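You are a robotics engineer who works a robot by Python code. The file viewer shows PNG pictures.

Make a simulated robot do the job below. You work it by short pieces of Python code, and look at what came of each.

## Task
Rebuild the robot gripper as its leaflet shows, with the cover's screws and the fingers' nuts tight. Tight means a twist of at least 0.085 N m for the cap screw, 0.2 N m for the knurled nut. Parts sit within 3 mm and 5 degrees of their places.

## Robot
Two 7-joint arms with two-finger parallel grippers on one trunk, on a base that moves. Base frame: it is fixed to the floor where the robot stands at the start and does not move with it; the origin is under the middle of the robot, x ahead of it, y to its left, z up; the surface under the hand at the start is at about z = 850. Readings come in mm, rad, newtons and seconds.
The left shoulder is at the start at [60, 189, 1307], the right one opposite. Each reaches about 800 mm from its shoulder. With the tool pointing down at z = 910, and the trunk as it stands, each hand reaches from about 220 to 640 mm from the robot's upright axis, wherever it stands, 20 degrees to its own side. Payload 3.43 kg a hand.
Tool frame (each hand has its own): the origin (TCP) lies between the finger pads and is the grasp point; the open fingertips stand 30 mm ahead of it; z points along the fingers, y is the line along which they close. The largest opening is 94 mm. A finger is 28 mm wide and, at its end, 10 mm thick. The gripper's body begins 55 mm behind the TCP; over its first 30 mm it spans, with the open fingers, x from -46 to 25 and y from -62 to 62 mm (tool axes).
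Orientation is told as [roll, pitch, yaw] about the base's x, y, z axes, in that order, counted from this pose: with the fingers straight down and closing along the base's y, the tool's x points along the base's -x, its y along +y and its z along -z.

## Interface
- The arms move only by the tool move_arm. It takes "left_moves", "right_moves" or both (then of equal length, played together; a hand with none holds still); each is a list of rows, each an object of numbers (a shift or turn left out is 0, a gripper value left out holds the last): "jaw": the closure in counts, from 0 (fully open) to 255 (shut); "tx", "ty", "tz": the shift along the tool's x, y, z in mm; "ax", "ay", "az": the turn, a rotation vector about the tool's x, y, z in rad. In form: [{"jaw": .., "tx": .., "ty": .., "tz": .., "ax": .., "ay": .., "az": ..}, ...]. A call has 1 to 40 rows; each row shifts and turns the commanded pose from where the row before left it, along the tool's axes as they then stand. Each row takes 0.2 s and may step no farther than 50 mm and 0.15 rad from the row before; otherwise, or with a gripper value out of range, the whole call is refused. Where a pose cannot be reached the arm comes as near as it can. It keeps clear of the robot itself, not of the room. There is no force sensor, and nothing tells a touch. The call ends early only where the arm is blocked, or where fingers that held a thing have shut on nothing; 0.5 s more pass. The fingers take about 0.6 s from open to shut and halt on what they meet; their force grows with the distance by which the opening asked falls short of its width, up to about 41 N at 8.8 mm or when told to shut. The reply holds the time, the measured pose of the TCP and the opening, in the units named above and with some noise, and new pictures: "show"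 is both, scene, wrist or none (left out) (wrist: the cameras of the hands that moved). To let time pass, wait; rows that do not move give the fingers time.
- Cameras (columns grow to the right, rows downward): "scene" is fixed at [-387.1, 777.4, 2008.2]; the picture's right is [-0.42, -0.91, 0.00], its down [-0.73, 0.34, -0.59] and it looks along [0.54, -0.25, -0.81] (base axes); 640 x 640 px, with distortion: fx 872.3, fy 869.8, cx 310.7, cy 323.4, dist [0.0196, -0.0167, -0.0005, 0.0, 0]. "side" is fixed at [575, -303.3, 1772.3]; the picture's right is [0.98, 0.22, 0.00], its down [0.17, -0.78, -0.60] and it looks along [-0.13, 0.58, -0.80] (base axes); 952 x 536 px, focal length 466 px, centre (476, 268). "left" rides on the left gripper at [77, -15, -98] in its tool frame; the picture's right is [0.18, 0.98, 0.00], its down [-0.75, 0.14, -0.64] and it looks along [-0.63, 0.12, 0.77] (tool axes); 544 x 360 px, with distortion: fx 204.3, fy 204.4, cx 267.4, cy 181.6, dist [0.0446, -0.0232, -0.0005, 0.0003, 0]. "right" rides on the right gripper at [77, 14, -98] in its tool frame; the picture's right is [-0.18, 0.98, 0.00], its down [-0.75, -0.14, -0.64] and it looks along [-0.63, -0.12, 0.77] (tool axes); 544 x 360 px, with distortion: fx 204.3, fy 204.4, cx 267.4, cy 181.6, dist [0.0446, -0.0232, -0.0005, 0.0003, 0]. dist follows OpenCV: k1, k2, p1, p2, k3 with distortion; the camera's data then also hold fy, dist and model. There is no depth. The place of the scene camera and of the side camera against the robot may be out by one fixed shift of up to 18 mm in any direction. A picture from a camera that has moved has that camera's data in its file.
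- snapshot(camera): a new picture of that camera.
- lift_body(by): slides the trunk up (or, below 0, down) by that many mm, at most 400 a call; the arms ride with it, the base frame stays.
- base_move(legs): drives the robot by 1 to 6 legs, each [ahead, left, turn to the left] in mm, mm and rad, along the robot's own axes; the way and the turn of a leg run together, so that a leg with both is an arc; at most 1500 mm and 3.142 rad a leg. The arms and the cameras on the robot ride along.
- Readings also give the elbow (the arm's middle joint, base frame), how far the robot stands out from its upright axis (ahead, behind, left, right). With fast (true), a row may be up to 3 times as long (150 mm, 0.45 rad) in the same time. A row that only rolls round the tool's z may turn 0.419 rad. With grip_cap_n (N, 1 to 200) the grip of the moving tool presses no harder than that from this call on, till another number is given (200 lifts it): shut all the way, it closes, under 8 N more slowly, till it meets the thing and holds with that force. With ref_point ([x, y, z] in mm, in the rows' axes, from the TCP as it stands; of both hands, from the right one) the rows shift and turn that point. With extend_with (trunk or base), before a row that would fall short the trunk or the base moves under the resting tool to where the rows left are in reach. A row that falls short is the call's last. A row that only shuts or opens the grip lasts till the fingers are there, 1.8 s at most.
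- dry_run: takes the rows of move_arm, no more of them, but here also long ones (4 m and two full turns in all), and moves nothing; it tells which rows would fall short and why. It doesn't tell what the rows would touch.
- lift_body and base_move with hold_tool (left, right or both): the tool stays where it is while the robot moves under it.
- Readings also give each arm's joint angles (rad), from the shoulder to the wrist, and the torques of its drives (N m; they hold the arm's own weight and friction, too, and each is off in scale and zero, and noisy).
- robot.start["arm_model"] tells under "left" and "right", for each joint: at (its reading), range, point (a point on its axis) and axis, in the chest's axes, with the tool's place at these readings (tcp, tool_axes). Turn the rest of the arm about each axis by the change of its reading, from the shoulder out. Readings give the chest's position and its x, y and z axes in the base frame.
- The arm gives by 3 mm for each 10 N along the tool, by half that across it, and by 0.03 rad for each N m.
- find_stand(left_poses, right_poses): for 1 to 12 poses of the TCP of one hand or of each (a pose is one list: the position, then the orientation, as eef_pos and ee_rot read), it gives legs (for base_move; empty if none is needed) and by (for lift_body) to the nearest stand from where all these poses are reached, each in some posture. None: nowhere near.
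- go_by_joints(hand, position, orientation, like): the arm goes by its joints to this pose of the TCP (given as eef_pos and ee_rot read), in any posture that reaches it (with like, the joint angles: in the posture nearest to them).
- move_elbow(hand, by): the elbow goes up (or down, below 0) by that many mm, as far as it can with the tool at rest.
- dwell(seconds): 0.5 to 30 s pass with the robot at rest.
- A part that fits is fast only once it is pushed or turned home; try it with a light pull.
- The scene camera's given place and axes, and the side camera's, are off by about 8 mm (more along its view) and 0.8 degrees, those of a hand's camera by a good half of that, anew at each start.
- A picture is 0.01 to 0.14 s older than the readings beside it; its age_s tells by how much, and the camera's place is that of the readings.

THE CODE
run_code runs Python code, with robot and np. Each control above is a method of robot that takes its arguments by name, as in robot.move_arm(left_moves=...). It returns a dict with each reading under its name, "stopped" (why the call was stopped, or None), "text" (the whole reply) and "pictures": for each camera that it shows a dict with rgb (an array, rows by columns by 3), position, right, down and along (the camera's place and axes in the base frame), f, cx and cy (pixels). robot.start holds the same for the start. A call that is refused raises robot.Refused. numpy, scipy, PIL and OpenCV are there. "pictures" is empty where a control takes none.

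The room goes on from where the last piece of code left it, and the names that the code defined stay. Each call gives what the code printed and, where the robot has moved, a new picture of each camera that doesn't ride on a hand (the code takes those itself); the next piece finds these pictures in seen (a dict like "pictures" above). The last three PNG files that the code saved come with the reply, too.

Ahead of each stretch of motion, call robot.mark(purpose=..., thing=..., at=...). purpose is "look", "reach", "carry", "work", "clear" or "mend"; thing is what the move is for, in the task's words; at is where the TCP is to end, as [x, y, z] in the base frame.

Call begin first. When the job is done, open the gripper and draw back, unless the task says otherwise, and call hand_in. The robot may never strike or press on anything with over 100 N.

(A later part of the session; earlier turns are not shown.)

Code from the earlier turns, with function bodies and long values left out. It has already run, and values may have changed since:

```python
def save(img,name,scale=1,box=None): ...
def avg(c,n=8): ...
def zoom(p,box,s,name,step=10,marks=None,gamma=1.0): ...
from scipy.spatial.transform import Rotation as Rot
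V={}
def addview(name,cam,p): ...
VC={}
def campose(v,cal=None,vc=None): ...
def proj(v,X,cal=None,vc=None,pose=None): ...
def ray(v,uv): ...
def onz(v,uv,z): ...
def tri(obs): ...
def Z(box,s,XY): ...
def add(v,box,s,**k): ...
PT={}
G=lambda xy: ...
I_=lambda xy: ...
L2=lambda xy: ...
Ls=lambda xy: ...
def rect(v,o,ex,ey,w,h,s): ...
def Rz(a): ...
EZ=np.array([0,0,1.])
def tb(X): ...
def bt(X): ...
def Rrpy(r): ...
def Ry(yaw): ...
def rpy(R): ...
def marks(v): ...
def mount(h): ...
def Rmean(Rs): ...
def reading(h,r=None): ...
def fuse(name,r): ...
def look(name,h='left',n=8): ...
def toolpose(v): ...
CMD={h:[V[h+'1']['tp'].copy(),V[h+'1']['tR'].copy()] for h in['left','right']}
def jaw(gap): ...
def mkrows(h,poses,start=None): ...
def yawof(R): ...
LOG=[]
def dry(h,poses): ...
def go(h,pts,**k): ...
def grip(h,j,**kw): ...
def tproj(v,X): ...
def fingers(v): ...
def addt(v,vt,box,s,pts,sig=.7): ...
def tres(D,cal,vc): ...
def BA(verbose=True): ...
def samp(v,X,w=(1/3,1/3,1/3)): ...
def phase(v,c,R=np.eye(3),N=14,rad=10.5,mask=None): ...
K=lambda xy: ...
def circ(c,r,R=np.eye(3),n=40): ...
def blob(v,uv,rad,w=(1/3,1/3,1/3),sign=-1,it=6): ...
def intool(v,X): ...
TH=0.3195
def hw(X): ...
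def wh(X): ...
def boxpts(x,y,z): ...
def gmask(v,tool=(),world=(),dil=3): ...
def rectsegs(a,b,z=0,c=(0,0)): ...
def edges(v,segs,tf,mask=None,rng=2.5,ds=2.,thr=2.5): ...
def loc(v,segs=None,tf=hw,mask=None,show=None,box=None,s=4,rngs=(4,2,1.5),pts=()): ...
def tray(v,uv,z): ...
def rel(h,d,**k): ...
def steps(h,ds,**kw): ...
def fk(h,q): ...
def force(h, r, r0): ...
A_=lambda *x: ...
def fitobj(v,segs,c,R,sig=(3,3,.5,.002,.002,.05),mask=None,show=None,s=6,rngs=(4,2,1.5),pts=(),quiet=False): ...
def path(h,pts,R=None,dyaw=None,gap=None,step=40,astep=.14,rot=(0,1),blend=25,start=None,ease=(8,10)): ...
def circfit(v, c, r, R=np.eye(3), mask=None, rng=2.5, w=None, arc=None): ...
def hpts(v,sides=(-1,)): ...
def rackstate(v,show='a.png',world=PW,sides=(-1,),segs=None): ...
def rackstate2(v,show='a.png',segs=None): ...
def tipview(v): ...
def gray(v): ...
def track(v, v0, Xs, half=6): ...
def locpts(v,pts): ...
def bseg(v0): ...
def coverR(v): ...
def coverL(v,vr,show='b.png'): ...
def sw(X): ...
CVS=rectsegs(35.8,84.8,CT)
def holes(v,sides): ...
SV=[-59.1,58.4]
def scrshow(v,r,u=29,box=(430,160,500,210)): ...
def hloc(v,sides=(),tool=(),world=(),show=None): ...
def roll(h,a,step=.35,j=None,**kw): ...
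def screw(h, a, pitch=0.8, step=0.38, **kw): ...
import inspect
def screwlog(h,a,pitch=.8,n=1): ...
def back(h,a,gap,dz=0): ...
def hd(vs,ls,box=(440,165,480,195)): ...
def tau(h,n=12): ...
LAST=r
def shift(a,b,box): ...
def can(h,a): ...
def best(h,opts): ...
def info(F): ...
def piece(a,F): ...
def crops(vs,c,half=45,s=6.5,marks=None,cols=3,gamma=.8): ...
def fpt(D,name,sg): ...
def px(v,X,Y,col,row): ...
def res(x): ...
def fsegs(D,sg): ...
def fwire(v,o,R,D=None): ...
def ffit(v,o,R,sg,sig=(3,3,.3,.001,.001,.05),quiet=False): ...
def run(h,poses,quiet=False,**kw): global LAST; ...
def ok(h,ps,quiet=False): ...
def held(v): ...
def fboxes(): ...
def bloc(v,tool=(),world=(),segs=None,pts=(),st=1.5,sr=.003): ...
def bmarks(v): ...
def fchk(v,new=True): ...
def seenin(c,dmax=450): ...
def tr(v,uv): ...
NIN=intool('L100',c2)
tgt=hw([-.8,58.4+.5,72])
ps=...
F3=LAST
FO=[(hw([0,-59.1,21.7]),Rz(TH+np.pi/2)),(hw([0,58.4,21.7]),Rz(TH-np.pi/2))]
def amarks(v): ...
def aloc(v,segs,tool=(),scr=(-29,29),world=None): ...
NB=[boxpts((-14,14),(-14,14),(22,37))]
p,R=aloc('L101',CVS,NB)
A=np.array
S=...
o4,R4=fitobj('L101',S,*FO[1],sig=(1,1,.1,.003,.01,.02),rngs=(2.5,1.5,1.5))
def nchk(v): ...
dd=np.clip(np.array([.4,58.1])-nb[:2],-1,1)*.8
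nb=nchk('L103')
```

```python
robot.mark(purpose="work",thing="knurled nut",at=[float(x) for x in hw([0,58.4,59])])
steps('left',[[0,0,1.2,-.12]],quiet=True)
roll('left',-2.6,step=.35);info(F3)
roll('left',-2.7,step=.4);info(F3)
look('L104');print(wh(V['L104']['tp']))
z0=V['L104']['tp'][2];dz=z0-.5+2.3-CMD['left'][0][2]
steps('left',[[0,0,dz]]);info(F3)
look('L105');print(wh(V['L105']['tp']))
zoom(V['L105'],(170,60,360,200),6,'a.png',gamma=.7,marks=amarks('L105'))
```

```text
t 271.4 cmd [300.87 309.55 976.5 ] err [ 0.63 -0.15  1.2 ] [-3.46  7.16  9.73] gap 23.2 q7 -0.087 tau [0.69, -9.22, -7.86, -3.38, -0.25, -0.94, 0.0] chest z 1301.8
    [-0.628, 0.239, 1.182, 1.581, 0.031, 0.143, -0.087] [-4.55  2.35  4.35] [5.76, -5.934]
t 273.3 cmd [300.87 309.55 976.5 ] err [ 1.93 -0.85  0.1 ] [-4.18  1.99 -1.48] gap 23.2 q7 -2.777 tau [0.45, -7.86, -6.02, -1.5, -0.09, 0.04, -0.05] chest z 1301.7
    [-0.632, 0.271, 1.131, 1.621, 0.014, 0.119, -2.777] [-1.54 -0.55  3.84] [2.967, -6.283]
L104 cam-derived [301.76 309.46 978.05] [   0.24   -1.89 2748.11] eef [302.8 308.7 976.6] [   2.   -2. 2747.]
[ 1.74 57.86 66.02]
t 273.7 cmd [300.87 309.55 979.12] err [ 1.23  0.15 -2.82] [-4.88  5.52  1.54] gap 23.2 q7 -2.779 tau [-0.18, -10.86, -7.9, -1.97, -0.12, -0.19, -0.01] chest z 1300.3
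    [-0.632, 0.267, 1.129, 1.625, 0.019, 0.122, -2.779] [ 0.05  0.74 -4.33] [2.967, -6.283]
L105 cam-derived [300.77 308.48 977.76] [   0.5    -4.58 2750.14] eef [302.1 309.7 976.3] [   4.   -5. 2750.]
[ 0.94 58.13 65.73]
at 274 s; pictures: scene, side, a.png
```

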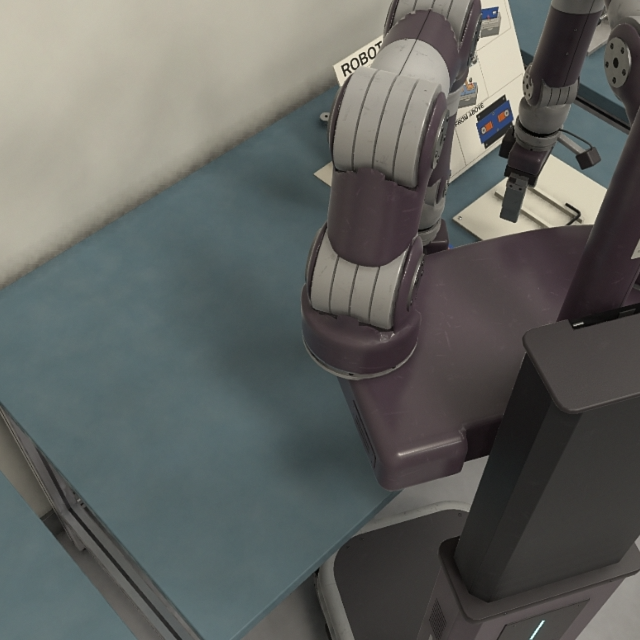

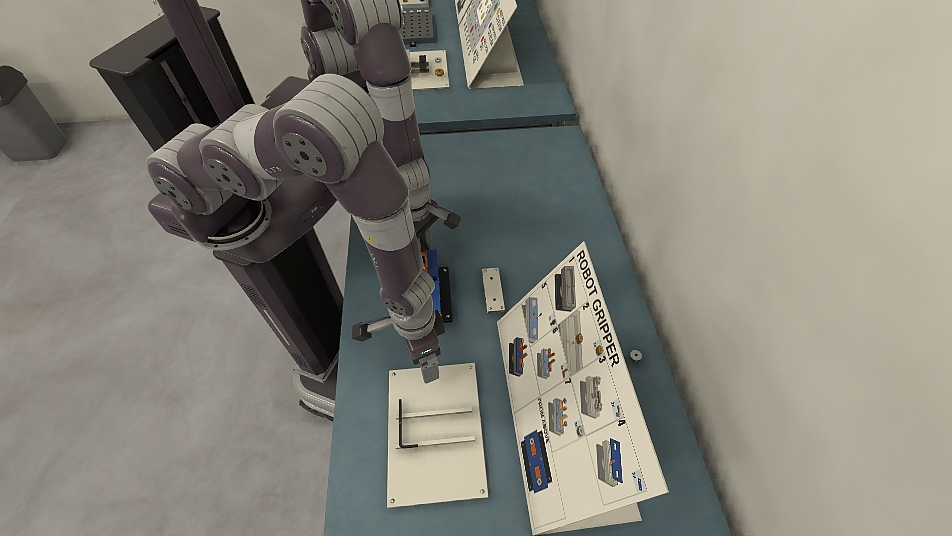

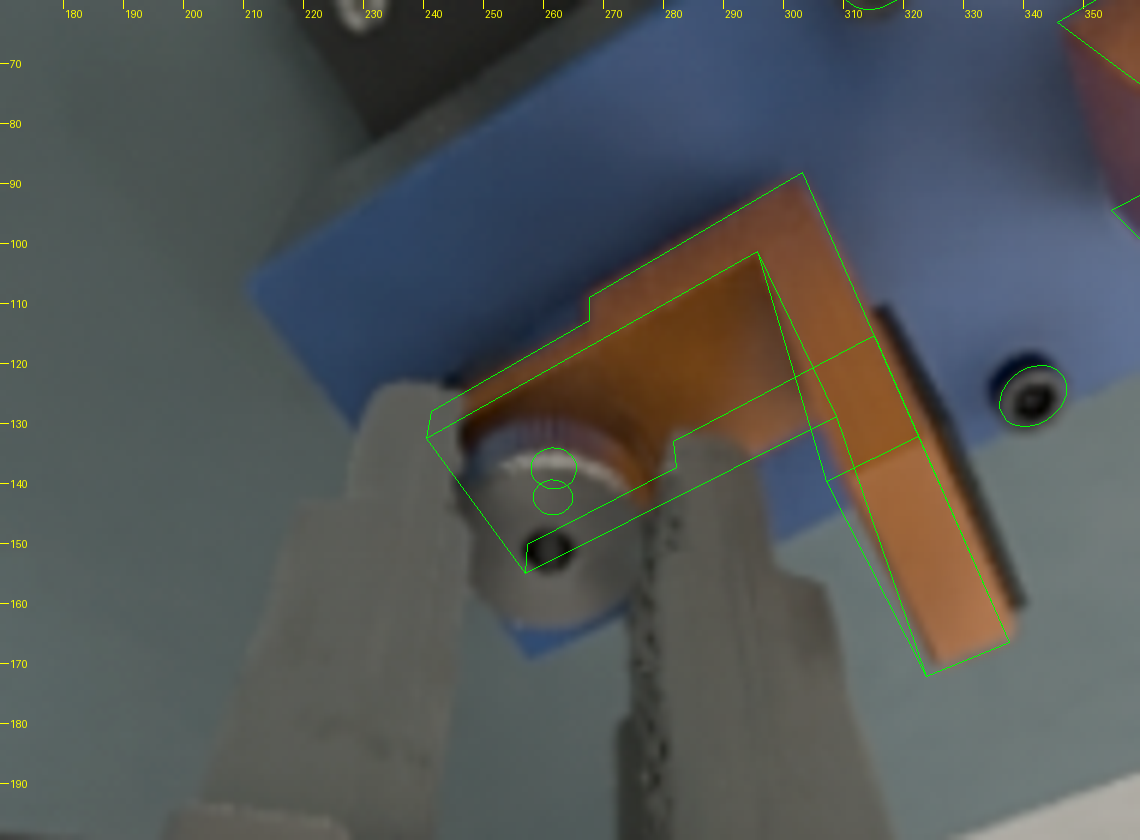

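```python
def stroke(h,a,dz):
    p,R=CMD[h];n=int(np.ceil((a-.28)/.41));ps=[(p,R,255),(p-EZ*dz/2,R@Rz(.14),None)]
    ps+=[(p-EZ*dz/2,R@Rz(.14+(a-.28)*k/n),None) for k in range(1,n+1)]+[(p-EZ*dz,R@Rz(a),None)]
    return run(h,ps)
def nshow(v,h='left'):
    look(v,h);pt,Rt=toolpose(v);uv,c2,r2=circfit(v,pt+Rt@[0,0,23.6],3,w=(1,1,1),rng=3);print('  tcp',wh(pt),'hole px',uv,intool(v,c2),wh(c2))
steps('left',[[-.5,0,-2.3]],quiet=True)
tot=5.42
back('left',5.6,29.5);info(F3);nshow('L106')
stroke('left',5.6,.9);tot+=5.6;info(F3)
back('left',5.6,29.5);info(F3);nshow('L107')
ims=[zoom(V[v],(210,20,340,180),6,'a.png',gamma=.7,marks=amarks(v)) for v in('L106','L107')];save(np.hstack(ims),'a.png')
```

```text
t 277.9 cmd [300.39 309.39 976.82] err [ 0.11  0.01 -0.02] [4.89 1.43 6.7 ] gap 29.3 q7 2.878 tau [-0.2, -8.28, -6.63, -1.97, -0.03, -0.04, -0.04] chest z 1303.1
    [-0.637, 0.251, 1.171, 1.583, -0.024, 0.141, 2.878] [0.06 0.88 2.4 ] [6.283, -0.175]
L106 cam-derived [301.48 307.43 977.2 ] [  -1.41   -9.32 2073.47] eef [300.5 309.4 976.8] [  -2.   -8. 2072.]
  tcp [ 0.31 57.63 65.7 ] hole px [261.7  151.92] [-1.02  0.64 23.61] [-0.5  58.73 42.1 ]
t 281.7 cmd [300.39 309.39 975.92] err [ 0.11 -0.29  0.48] [-0.81  4.92  2.53] gap 23.7 q7 -2.779 tau [-0.02, -9.51, -7.12, -1.71, -0.22, -0.17, 0.0] chest z 1302.7
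    [-0.634, 0.267, 1.147, 1.602, 0.021, 0.129, -2.779] [-0.71  0.33 -0.41] [2.967, -6.283]
t 285.4 cmd [300.39 309.39 975.92] err [ 1.41  1.71 -0.02] [-1.09  6.14  6.73] gap 29.4 q7 2.812 tau [-0.87, -8.36, -7.09, -1.29, 0.03, 0.04, -0.11] chest z 1300.1
    [-0.627, 0.246, 1.164, 1.597, 0.028, 0.14, 2.812] [ 2.75  1.43 -0.06] [6.283, -0.175]
L107 cam-derived [301.95 309.42 976.69] [   4.5    -4.17 2071.28] eef [301.8 311.1 975.9] [   5.   -5. 2072.]
  tcp [ 1.73 59.11 64.99] hole px [263.78 149.1 ] [ 1.56  1.71 23.6 ] [ 0.2  57.35 41.39]
at 285 s; pictures: scene, side, a.png
```

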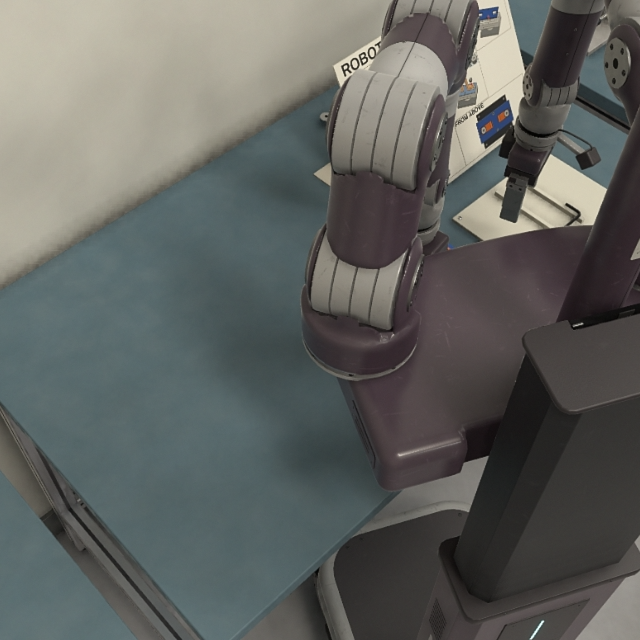

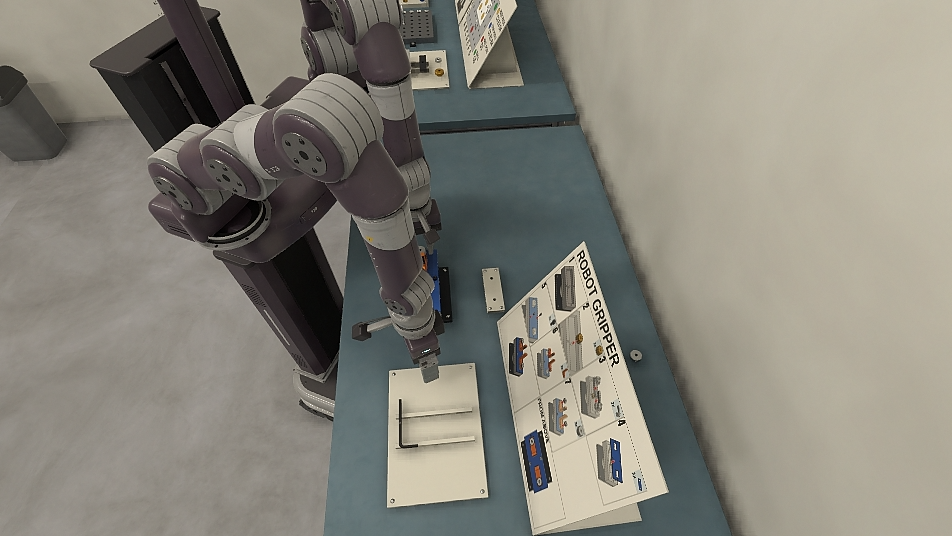

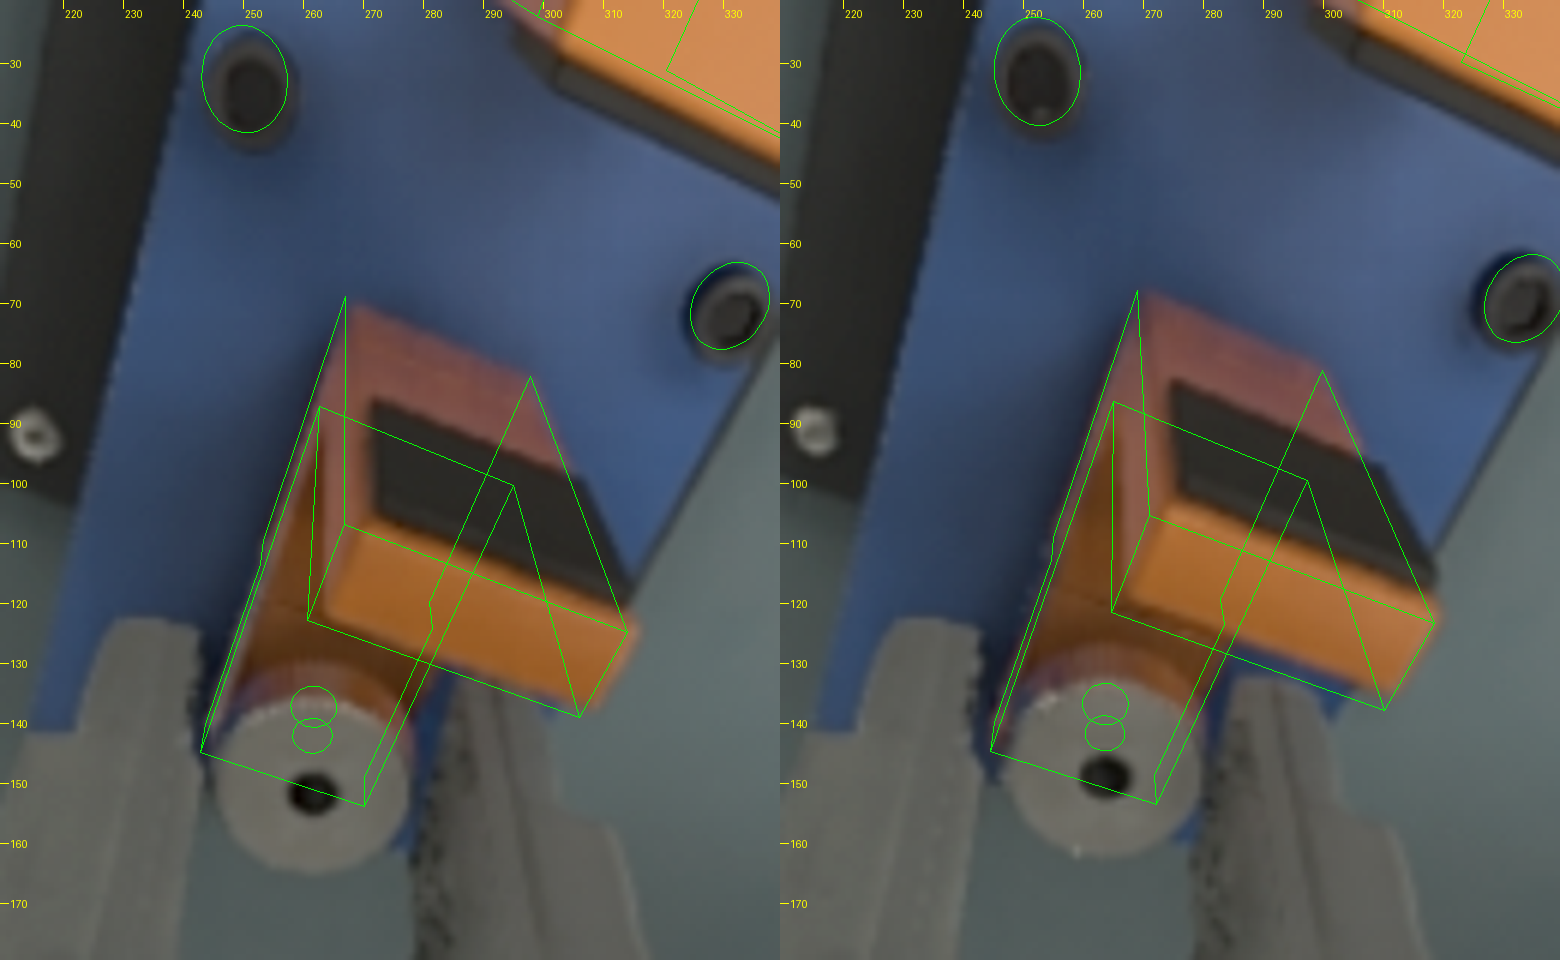

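```python
steps('left',[[-.4,-.3,0]],quiet=True) if False else None
k=108
for i in range(3):
    stroke('left',5.6,.95);tot+=5.6;info(F3)
    t=LAST['left_joint torques'];f=force('left',LAST,F3)
    if t[6]<-.2 or f[2]>6: print('maybe home');break
    back('left',5.6,29.5);info(F3);nshow('L%d'%k);k+=1
print(tot)
ims=[zoom(V[v],(210,20,340,180),6,'a.png',gamma=.7,marks=amarks(v)) for v in('L107','L%d'%(k-1))];save(np.hstack(ims),'a.png')
```

```text
t 289.2 cmd [300.39 309.39 974.97] err [-1.49  1.41  0.63] [-2.11  4.37  2.53] gap 23.7 q7 -2.782 tau [1.14, -8.58, -7.69, -2.76, -0.17, -0.76, 0.02] chest z 1302.2
    [-0.632, 0.288, 1.122, 1.625, 0.024, 0.11, -2.782] [-5.22  0.99  4.25] [2.967, -6.283]
t 293.1 cmd [300.39 309.39 974.97] err [1.71 0.31 0.33] [-1.34  0.32  5.7 ] gap 29.6 q7 2.847 tau [-0.9, -8.5, -7.06, -1.29, -0.06, -0.09, 0.13] chest z 1301.0
    [-0.632, 0.262, 1.15, 1.606, 0.0, 0.124, 2.847] [2.49 1.59 0.49] [6.283, -2.967]
L108 cam-derived [302.22 307.91 976.34] [  -0.25   -1.85 2072.02] eef [302.1 309.7 975.3] [   0.   -2. 2071.]
  tcp [ 1.54 57.64 64.52] hole px [262.73 152.4 ] [-1.27  1.44 23.6 ] [-0.1  58.67 40.92]
t 297.0 cmd [300.39 309.39 974.02] err [ 1.11 -0.69  0.58] [-3.86 -2.48  1.52] gap 23.8 q7 -2.74 tau [-0.03, -8.11, -6.32, -0.91, -0.1, 0.01, -0.03] chest z 1302.2
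    [-0.635, 0.29, 1.126, 1.618, -0.017, 0.106, -2.74] [ 0.08 -0.24  2.17] [2.967, -6.283]
t 300.7 cmd [300.39 309.39 974.02] err [1.41 1.21 0.78] [-1.08  6.15  2.73] gap 29.8 q7 2.808 tau [0.02, -8.59, -6.65, -1.13, -0.11, -0.06, -0.06] chest z 1302.3
    [-0.628, 0.269, 1.154, 1.597, 0.03, 0.126, 2.808] [-0.25 -0.12  1.08] [6.283, -2.967]
L109 cam-derived [300.5  308.43 974.45] [   5.79   -2.16 2068.5 ] eef [301.8 310.6 974.8] [   5.   -5. 2068.]
  tcp [ 0.81 58.63 63.33] hole px [262.88 151.03] [-0.13  1.35 23.61] [-0.68 58.58 39.73]
t 304.5 cmd [300.39 309.39 973.07] err [ 2.51 -1.09 -0.07] [-1.46 -4.55  6.52] gap 23.4 q7 -2.726 tau [0.21, -7.46, -5.18, -0.13, -0.38, 0.48, -0.42] chest z 1300.3
    [-0.635, 0.325, 1.068, 1.662, -0.024, 0.086, -2.726] [-0.3  -2.47  2.77] [2.967, -6.283]
maybe home
27.82
at 305 s; pictures: scene, side, a.png
```

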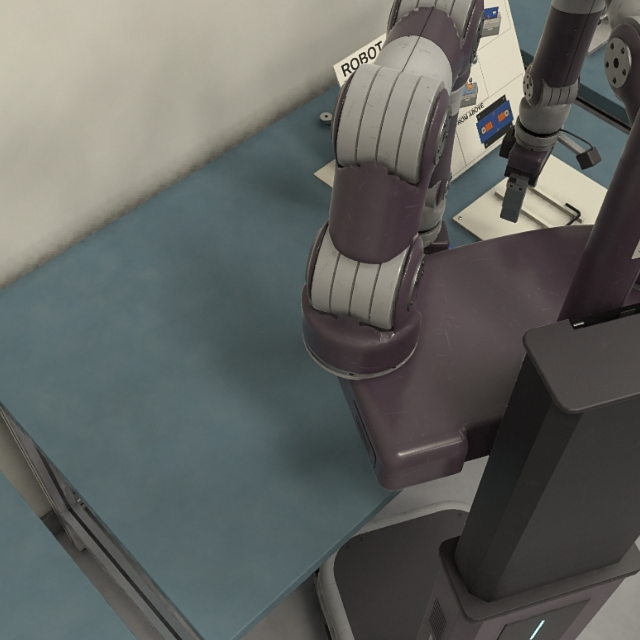

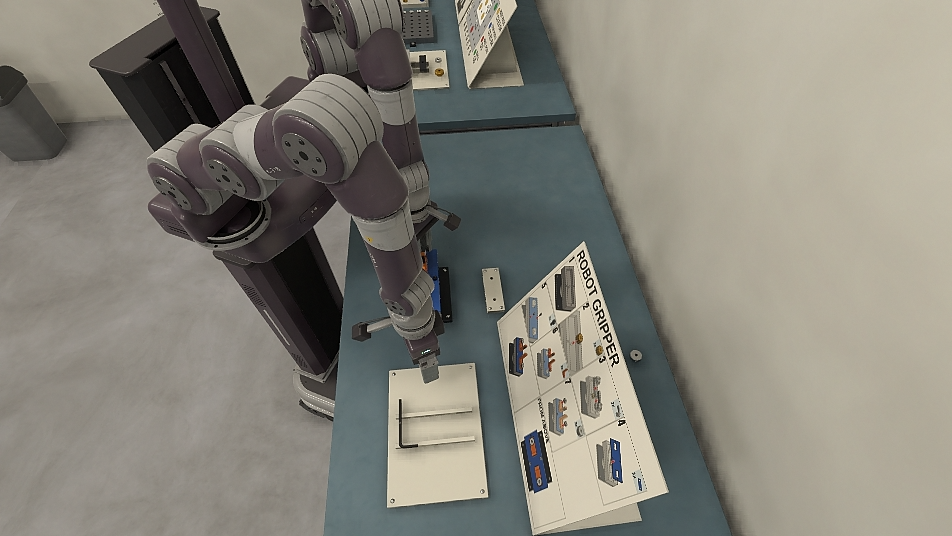

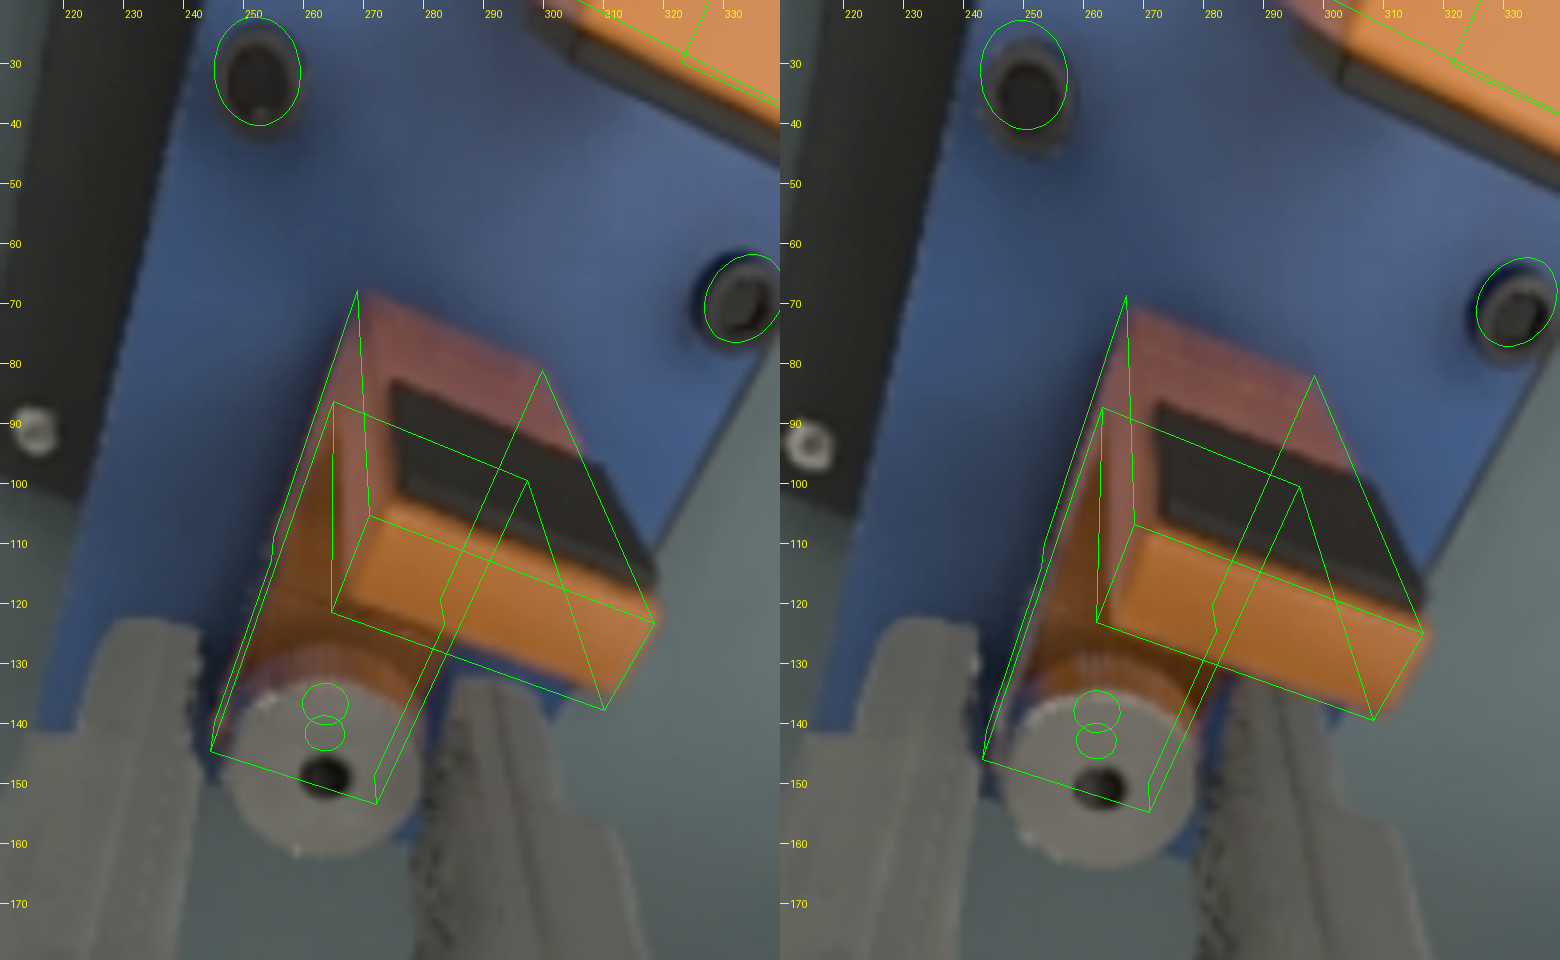

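```python
nshow('L110');look('R110','right')
ims=[zoom(V[v],(220,85,340,185),7.5,'a.png',gamma=.7) for v in('L105','L110')];save(np.hstack(ims),'a.png')
ims=[zoom(V[v],(464,120,544,200),10,'a.png',gamma=.7) for v in('R98','R110')];save(np.hstack(ims),'b.png')
# nut's top by triangulation over two views of the same state
for v in ('L106','L107','L108','L109','L105','L110'):
    aloc(v,CVS,NB);pt,Rt=toolpose(v);uv,c2,r2=circfit(v,pt+Rt@[0,0,23.6],3,w=(1,1,1),rng=3)
    o,dv=ray(v,uv);o=wh(o);dv=dv@Rz(TH);s_=((np.array([0.1,58.2])-o[:2])@dv[:2])/(dv[:2]@dv[:2]);print(v,'nut top',o+dv*s_)
```

```text
L110 cam-derived [301.17 306.86 973.97] [  -1.12    1.49 2757.09] eef [302.9 308.3 973. ] [  -3.    3. 2755.]
  tcp [ 1.04 56.51 62.18] hole px [260.62 152.46] [-1.6  -0.04 23.6 ] [-0.08 57.59 38.58]
R110 cam-derived [382.54  56.81 987.19] [  5.1   -2.12 651.62] eef [382.3  56.5 986.1] [  3.  -1. 653.]
L106 vc [-0.47  0.47 -0.92] [ 0.16  3.04 -3.68] | 0:0.89(46) 2:0.27(91)
  true-cmd [ 0.44 -1.32  1.17] [ 5.23  1.85 12.21] tcp [ 0.49 57.42 66.7 ] yaw rel 1.758
L106 nut top [-0.18 58.11 43.8 ]
L107 vc [ 0.14 -2.53  1.07] [ 0.93 -0.15  1.57] | 0:0.22(38) 2:0.66(89)
  true-cmd [ 2.03 -0.93 -2.16] [-2.63  5.84  5.07] tcp [ 2.08 57.82 62.47] yaw rel 1.751
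L107 nut top [-0.21 58.09 35.29]
L108 vc [-0.15 -0.5  -0.14] [ 0.55  3.44 -4.91] | 0:0.08(42) 2:0.13(89)
  true-cmd [ 1.43 -1.7   0.59] [-1.45 -0.59 12.19] tcp [ 1.48 57.05 64.26] yaw rel 1.758
L108 nut top [-0.16 58.11 40.64]
L109 vc [ 0.1  -0.4  -1.12] [ 0.62  0.34 -0.47] | 0:0.76(48) 2:0.07(89)
  true-cmd [ 1.01 -1.19  1.15] [-2.97  5.39  3.56] tcp [ 1.06 57.56 63.87] yaw rel 1.749
L109 nut top [-0.58 57.96 39.48]
L105 vc [0.7  0.3  0.27] [ 2.07  1.65 -2.42] | 0:0.11(58) 1:-0.39(22) 2:0.22(119) 3:-0.30(44)
  true-cmd [-0.23 -1.29 -2.26] [-3.48  2.58  4.51] tcp [ 0.31 57.45 65.56] yaw rel 2.433
L105 nut top [-0.16 57.8  42.12]
L110 vc [ 0.1  -0.15 -0.41] [ 0.66  3.04 -2.35] | 0:-0.17(62) 1:-0.14(27) 2:0.96(114) 3:-0.04(47)
  true-cmd [ 1.14 -2.87  0.58] [-2.99 -3.98 11.32] tcp [ 1.19 55.88 62.35] yaw rel 2.440
L110 nut top [-0.49 57.29 37.71]
at 305 s; pictures: a.png, b.png
```

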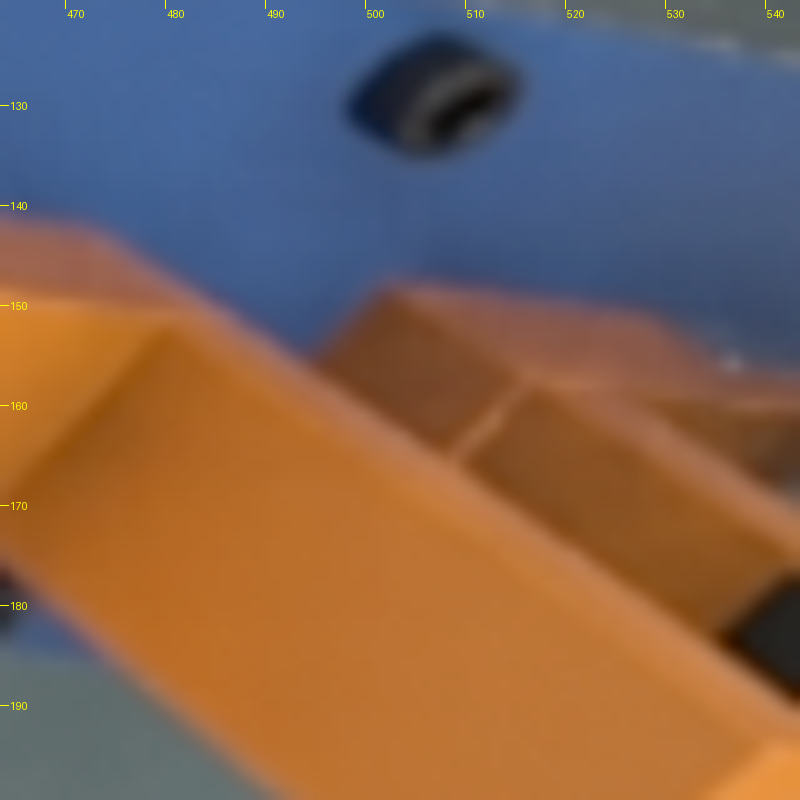

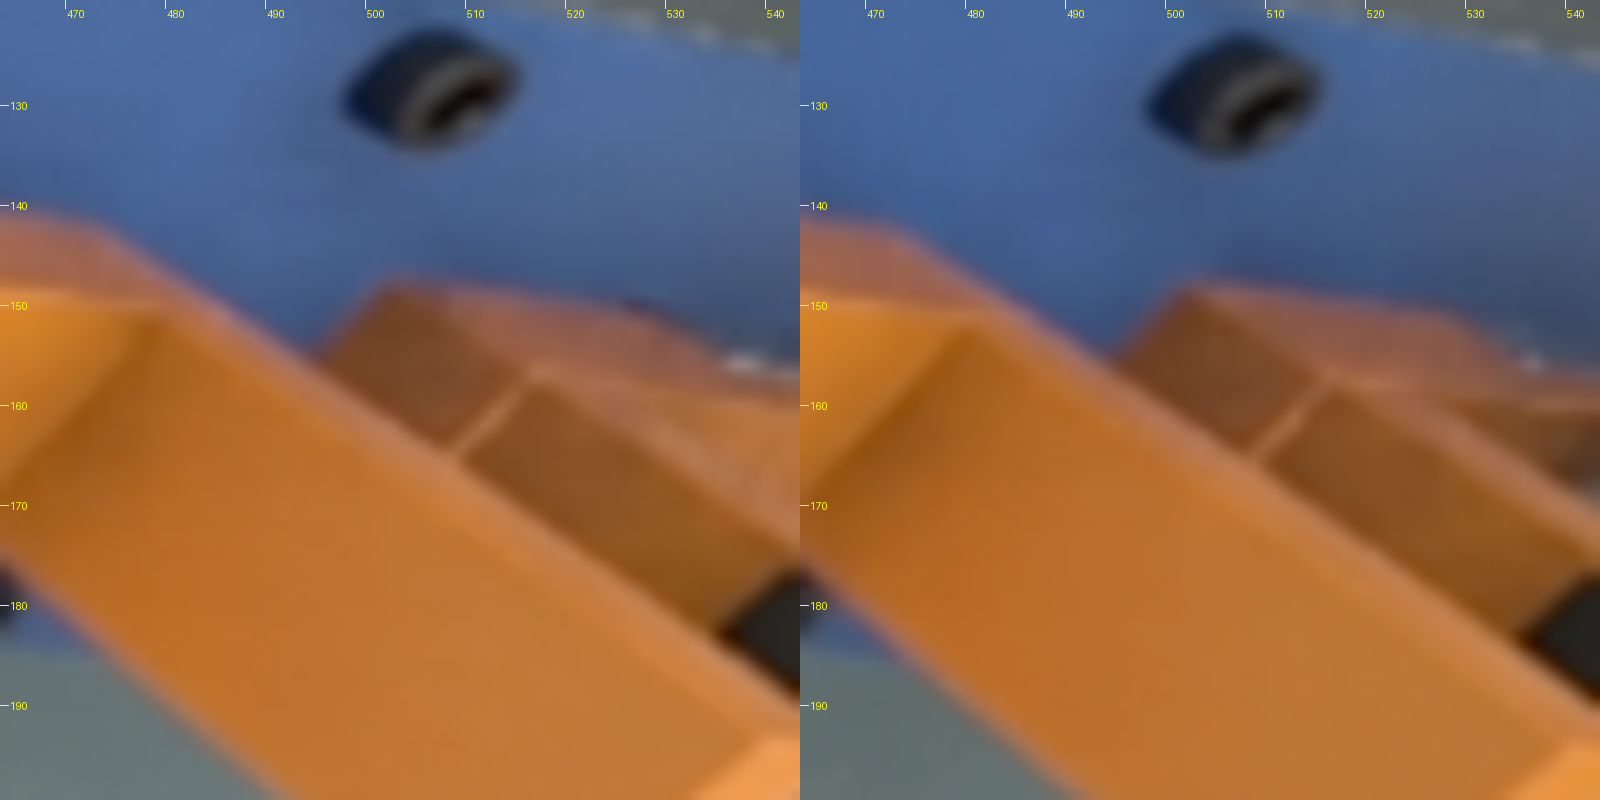

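```python
piece(.18,F3)
r=robot.dwell(seconds=.5);print(r['left_joint torques'])
nshow('L111')
ims=[zoom(V[v],(220,85,340,185),7.5,'t.png',gamma=.7) for v in('L105','L111')];save(np.hstack(ims),'a.png')
print(LAST['text'])
```

```text
a 0.18 t5 -0.24 t7 -0.27 gap 23.8 [ 0.55 -1.67 -0.46] lag 9.5 [-0.016, 0.089, -2.911]
[0.14, -8.2, -5.13, -0.52, -0.12, 0.28, -0.19]
L111 cam-derived [299.68 307.38 971.99] [  -0.48    2.66 2576.76] eef [302.  307.3 973.5] [  -3.    1. 2578.]
  tcp [-0.17 56.66 61.44] hole px [260.99 151.7 ] [-0.92  0.11 23.6 ] [-0.78 57.29 37.84]
t: 305.1
left_eef_pos: [302.0, 307.3, 973.5]
left_ee_rot: [-0.003, 0.001, 2.578]
left_finger_gap: 23.8
left_joint angles: [-0.637, 0.312, 1.098, 1.639, -0.016, 0.089, -2.911]
left_joint torques: [-0.02, -8.73, -5.95, -0.39, -0.24, 0.34, -0.27]
left_elbow: [259.8, 353.7, 1445.1]
right_eef_pos: [382.1, 56.6, 986.0]
right_ee_rot: [0.003, -0.001, 0.653]
right_finger_gap: 79.9
right_joint angles: [0.066, 1.059, -0.211, 2.22, 0.038, 0.075, -0.897]
right_joint torques: [-0.2, -16.45, -7.09, -1.19, -0.09, 0.04, 0.01]
right_elbow: [326.0, 69.5, 1458.7]
left joints allow a turn about the tool's z of: [2.793, -6.283]
trunk travel left (down, up): [-875.0, 115.0]
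robot x, y, heading: [20.9, 321.1, -0.141]
stands out: [448.0, 230.0, 279.0, 279.0]
chest position: [23.5, 320.5, 1302.7]
chest axes: [[0.99, -0.141, -0.0014], [0.141, 0.99, 0.001], [0.0012, -0.0012, 1.0]]
at 306 s; pictures: scene, side, t.png, a.png
```

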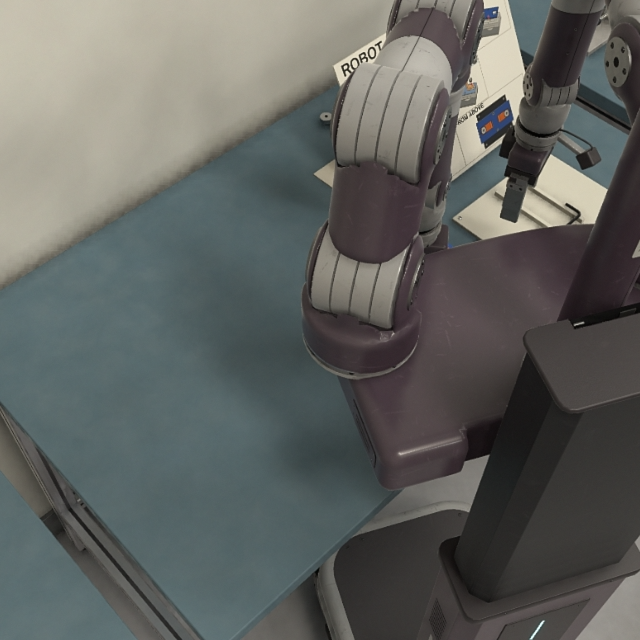

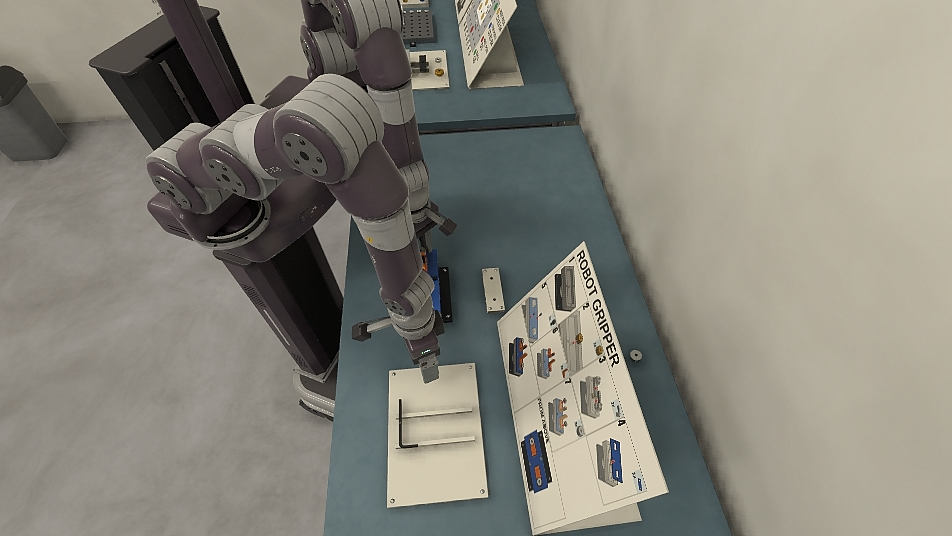

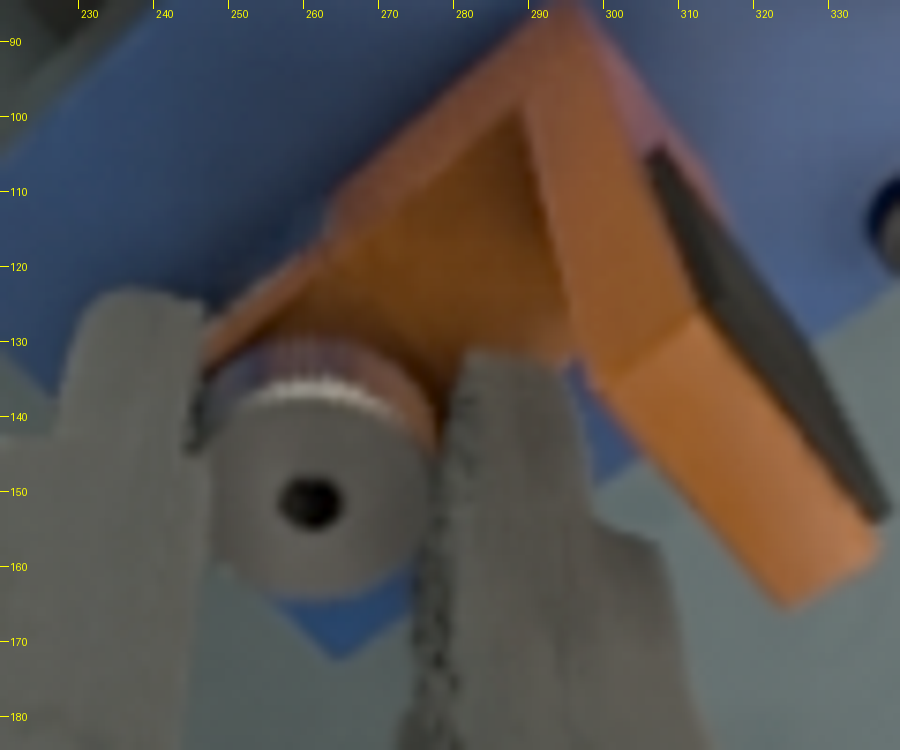

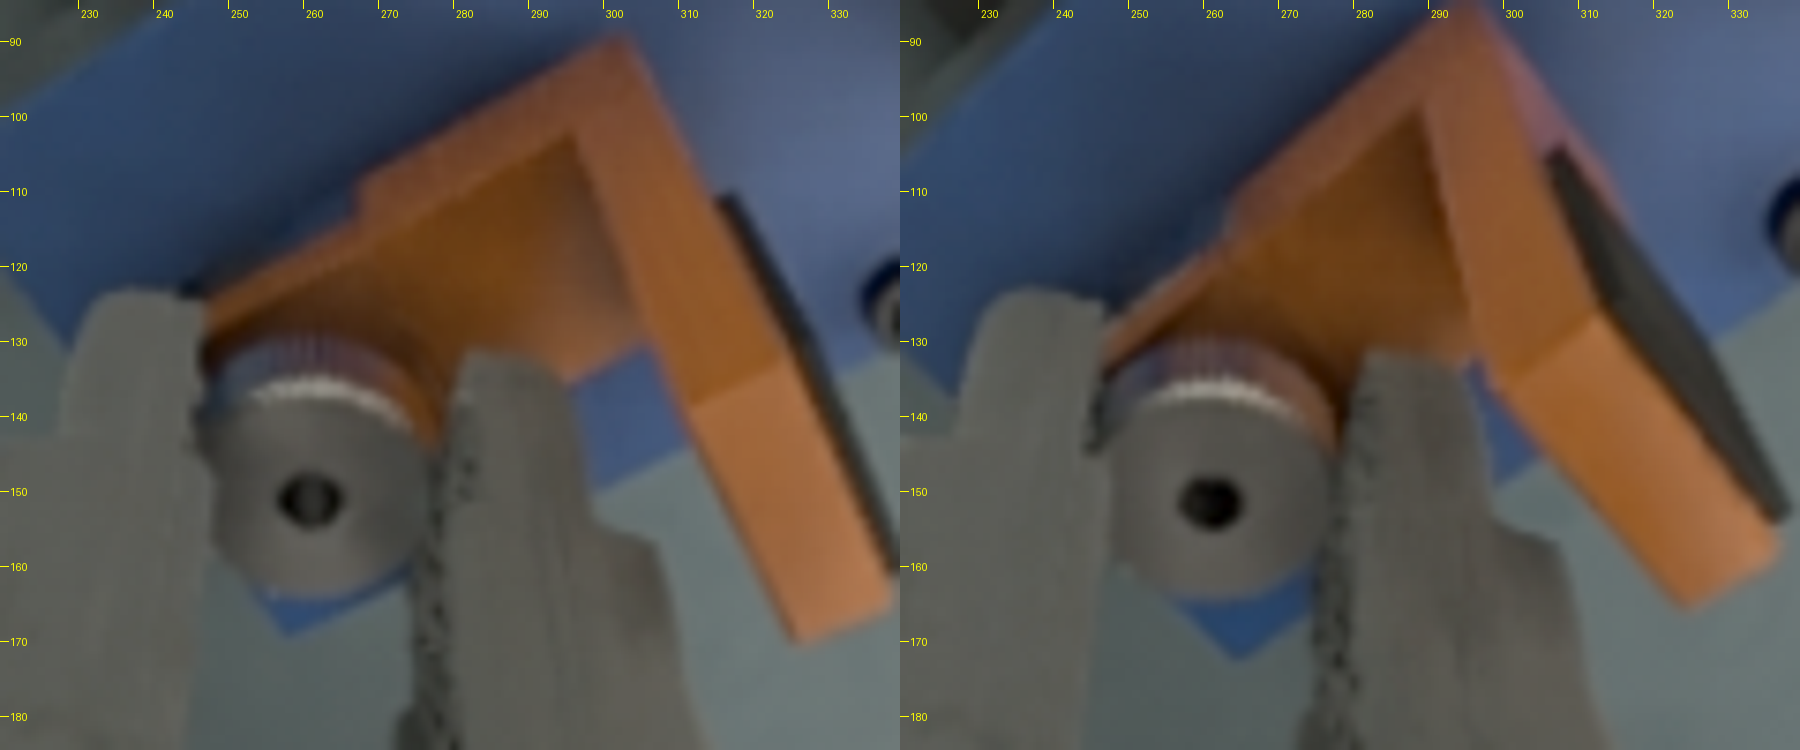

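```python
look('S111','side');look('C111','scene')
for u in [(0,118),(40,143),(80,171),(112,194)]: print('wall',bt(onz('L98',u,850.5)) if True else 0, tb(onz('L98',u,850.5)))
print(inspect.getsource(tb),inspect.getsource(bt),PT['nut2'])
r98=[l[2] for l in LOG if abs(l[2]['t']-263.2)<.1][0]
p,R,ax,pt=fk('left',r98['left_joint angles']);print(r98['left_joint angles'],pt,p)
d=pt[3]-pt[5];print('forearm elevation',np.degrees(np.arctan2(d[2],np.hypot(*d[:2]))))
def T(u,v,z): return np.array([u*np.cos(TH)-v*np.sin(TH),u*np.sin(TH)+v*np.cos(TH),z])
LF=[np.array([T(538,v,852),T(686,v,1100),T(738,v,852),T(538,v,852)]) for v in(54,-368)]+[np.array([T(686,54,1100),T(686,-368,1100)]),np.array([T(883,v,850.5) for v in range(-400,700,50)]),np.array([T(187,v,850.5) for v in range(-400,700,50)])]
zoom(V['S111'],(440,160,780,536),2.6,'a.png',step=50,marks=[proj('S111',x) for x in LF]+[proj('S111',PT['nut2'])])
zoom(V['scene0'],(240,0,560,260),4,'b.png',step=50,marks=[proj('scene0',x) for x in LF]+[proj('scene0',PT['nut2'])])
print(seenin(PT['nut2'],700))
```

```text
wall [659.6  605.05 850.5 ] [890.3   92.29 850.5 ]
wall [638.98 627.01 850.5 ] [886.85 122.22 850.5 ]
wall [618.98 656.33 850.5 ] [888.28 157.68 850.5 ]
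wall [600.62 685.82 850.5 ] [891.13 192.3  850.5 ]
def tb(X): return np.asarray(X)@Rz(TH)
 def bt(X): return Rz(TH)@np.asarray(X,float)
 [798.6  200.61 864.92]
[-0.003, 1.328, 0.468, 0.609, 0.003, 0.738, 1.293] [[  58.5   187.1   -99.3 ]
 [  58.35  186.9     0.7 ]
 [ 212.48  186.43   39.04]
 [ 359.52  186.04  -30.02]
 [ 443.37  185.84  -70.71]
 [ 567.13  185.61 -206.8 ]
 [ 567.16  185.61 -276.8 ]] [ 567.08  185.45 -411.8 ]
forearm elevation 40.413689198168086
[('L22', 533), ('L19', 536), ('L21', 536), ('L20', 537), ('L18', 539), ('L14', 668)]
at 306 s; pictures: a.png, b.png
```

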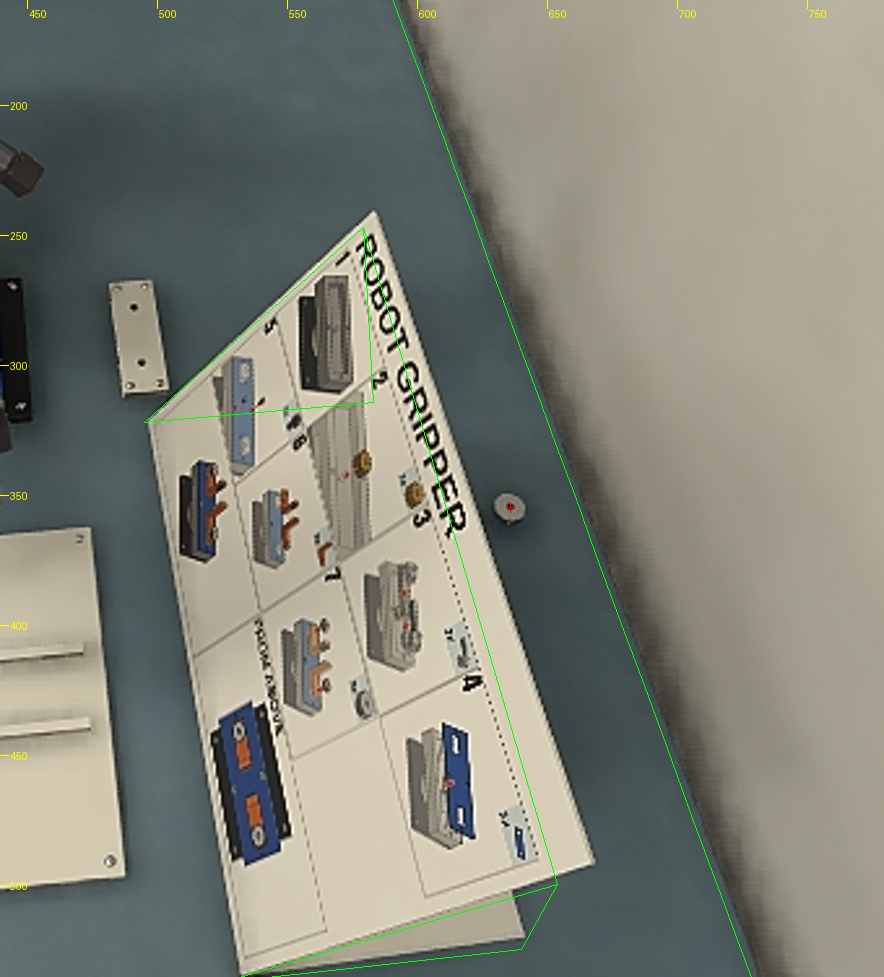

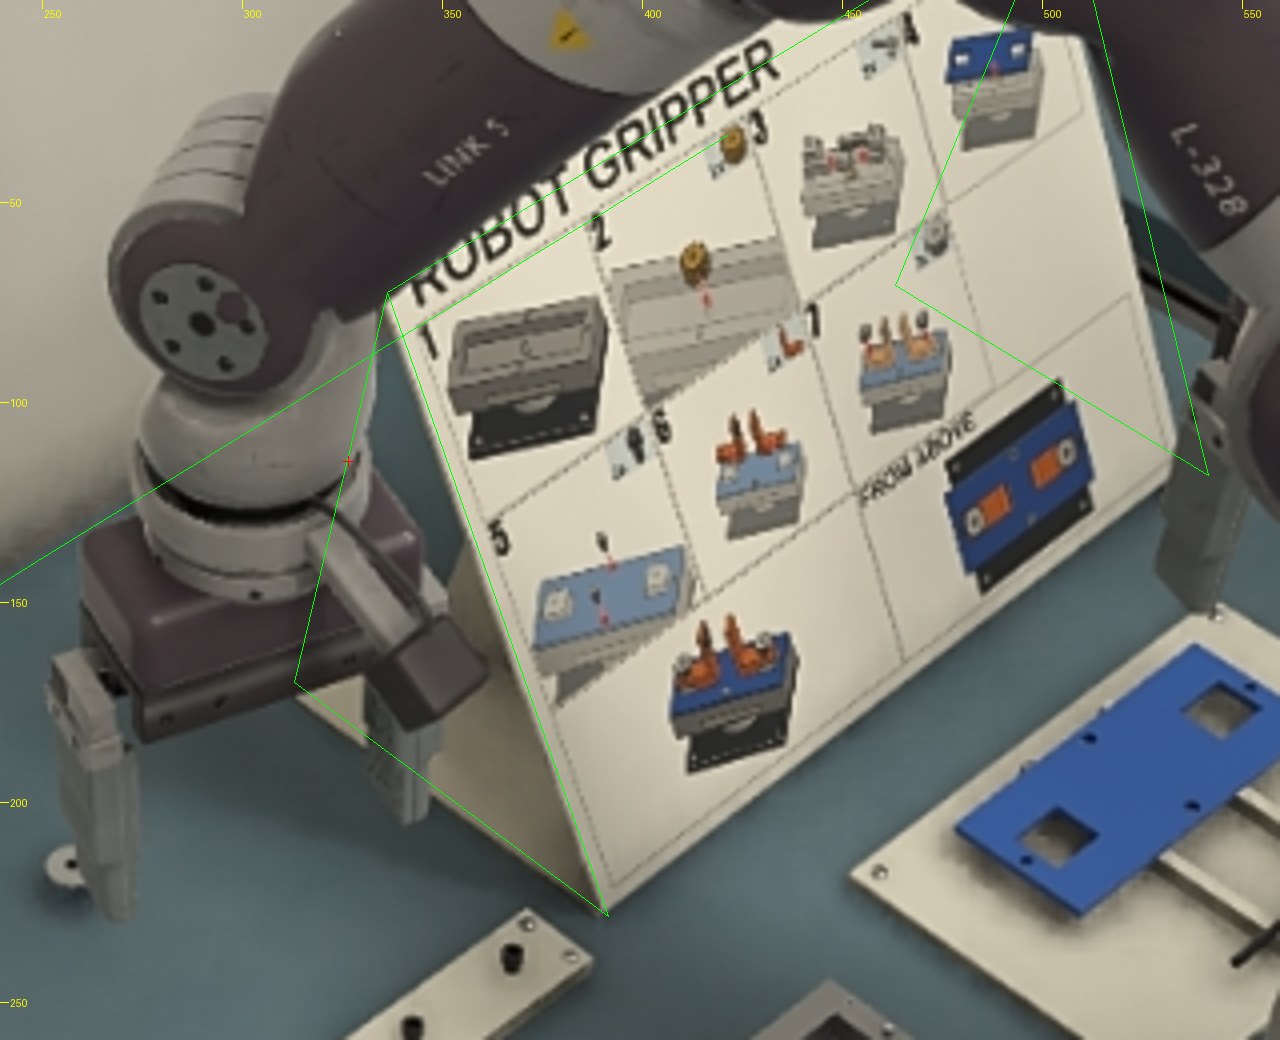

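```python
sv=[v for v in V if V[v]['rgb'].shape[0]==640];print(sv)
ims=[zoom(V[v],(315,45,355,85),10,'t.png',gamma=1) for v in sv[-4:]]+[zoom(V['S111'],(563,222,603,262),10,'t.png')]
save(np.hstack(ims),'a.png')
# robot outline in the side camera
def RF(x,y,z,c=(20.9,321.1),h=-.141): return np.array([c[0]+x*np.cos(h)-y*np.sin(h),c[1]+x*np.sin(h)+y*np.cos(h),z])
mk=[proj('S111',np.array([RF(-113,115,z),RF(-113,-115,z),RF(-230,-115,z)])) for z in(500,700,850,1000)]+[proj('S111',np.array([T(187,v,850.5) for v in range(-400,700,50)]))]
zoom(V['S111'],(130,40,400,440),3,'b.png',step=50,gamma=.55,marks=mk)
```

```text
['scene0', 'S2', 'S14', 'S35', 'C111']
at 306 s; pictures: t.png, a.png, b.png
```

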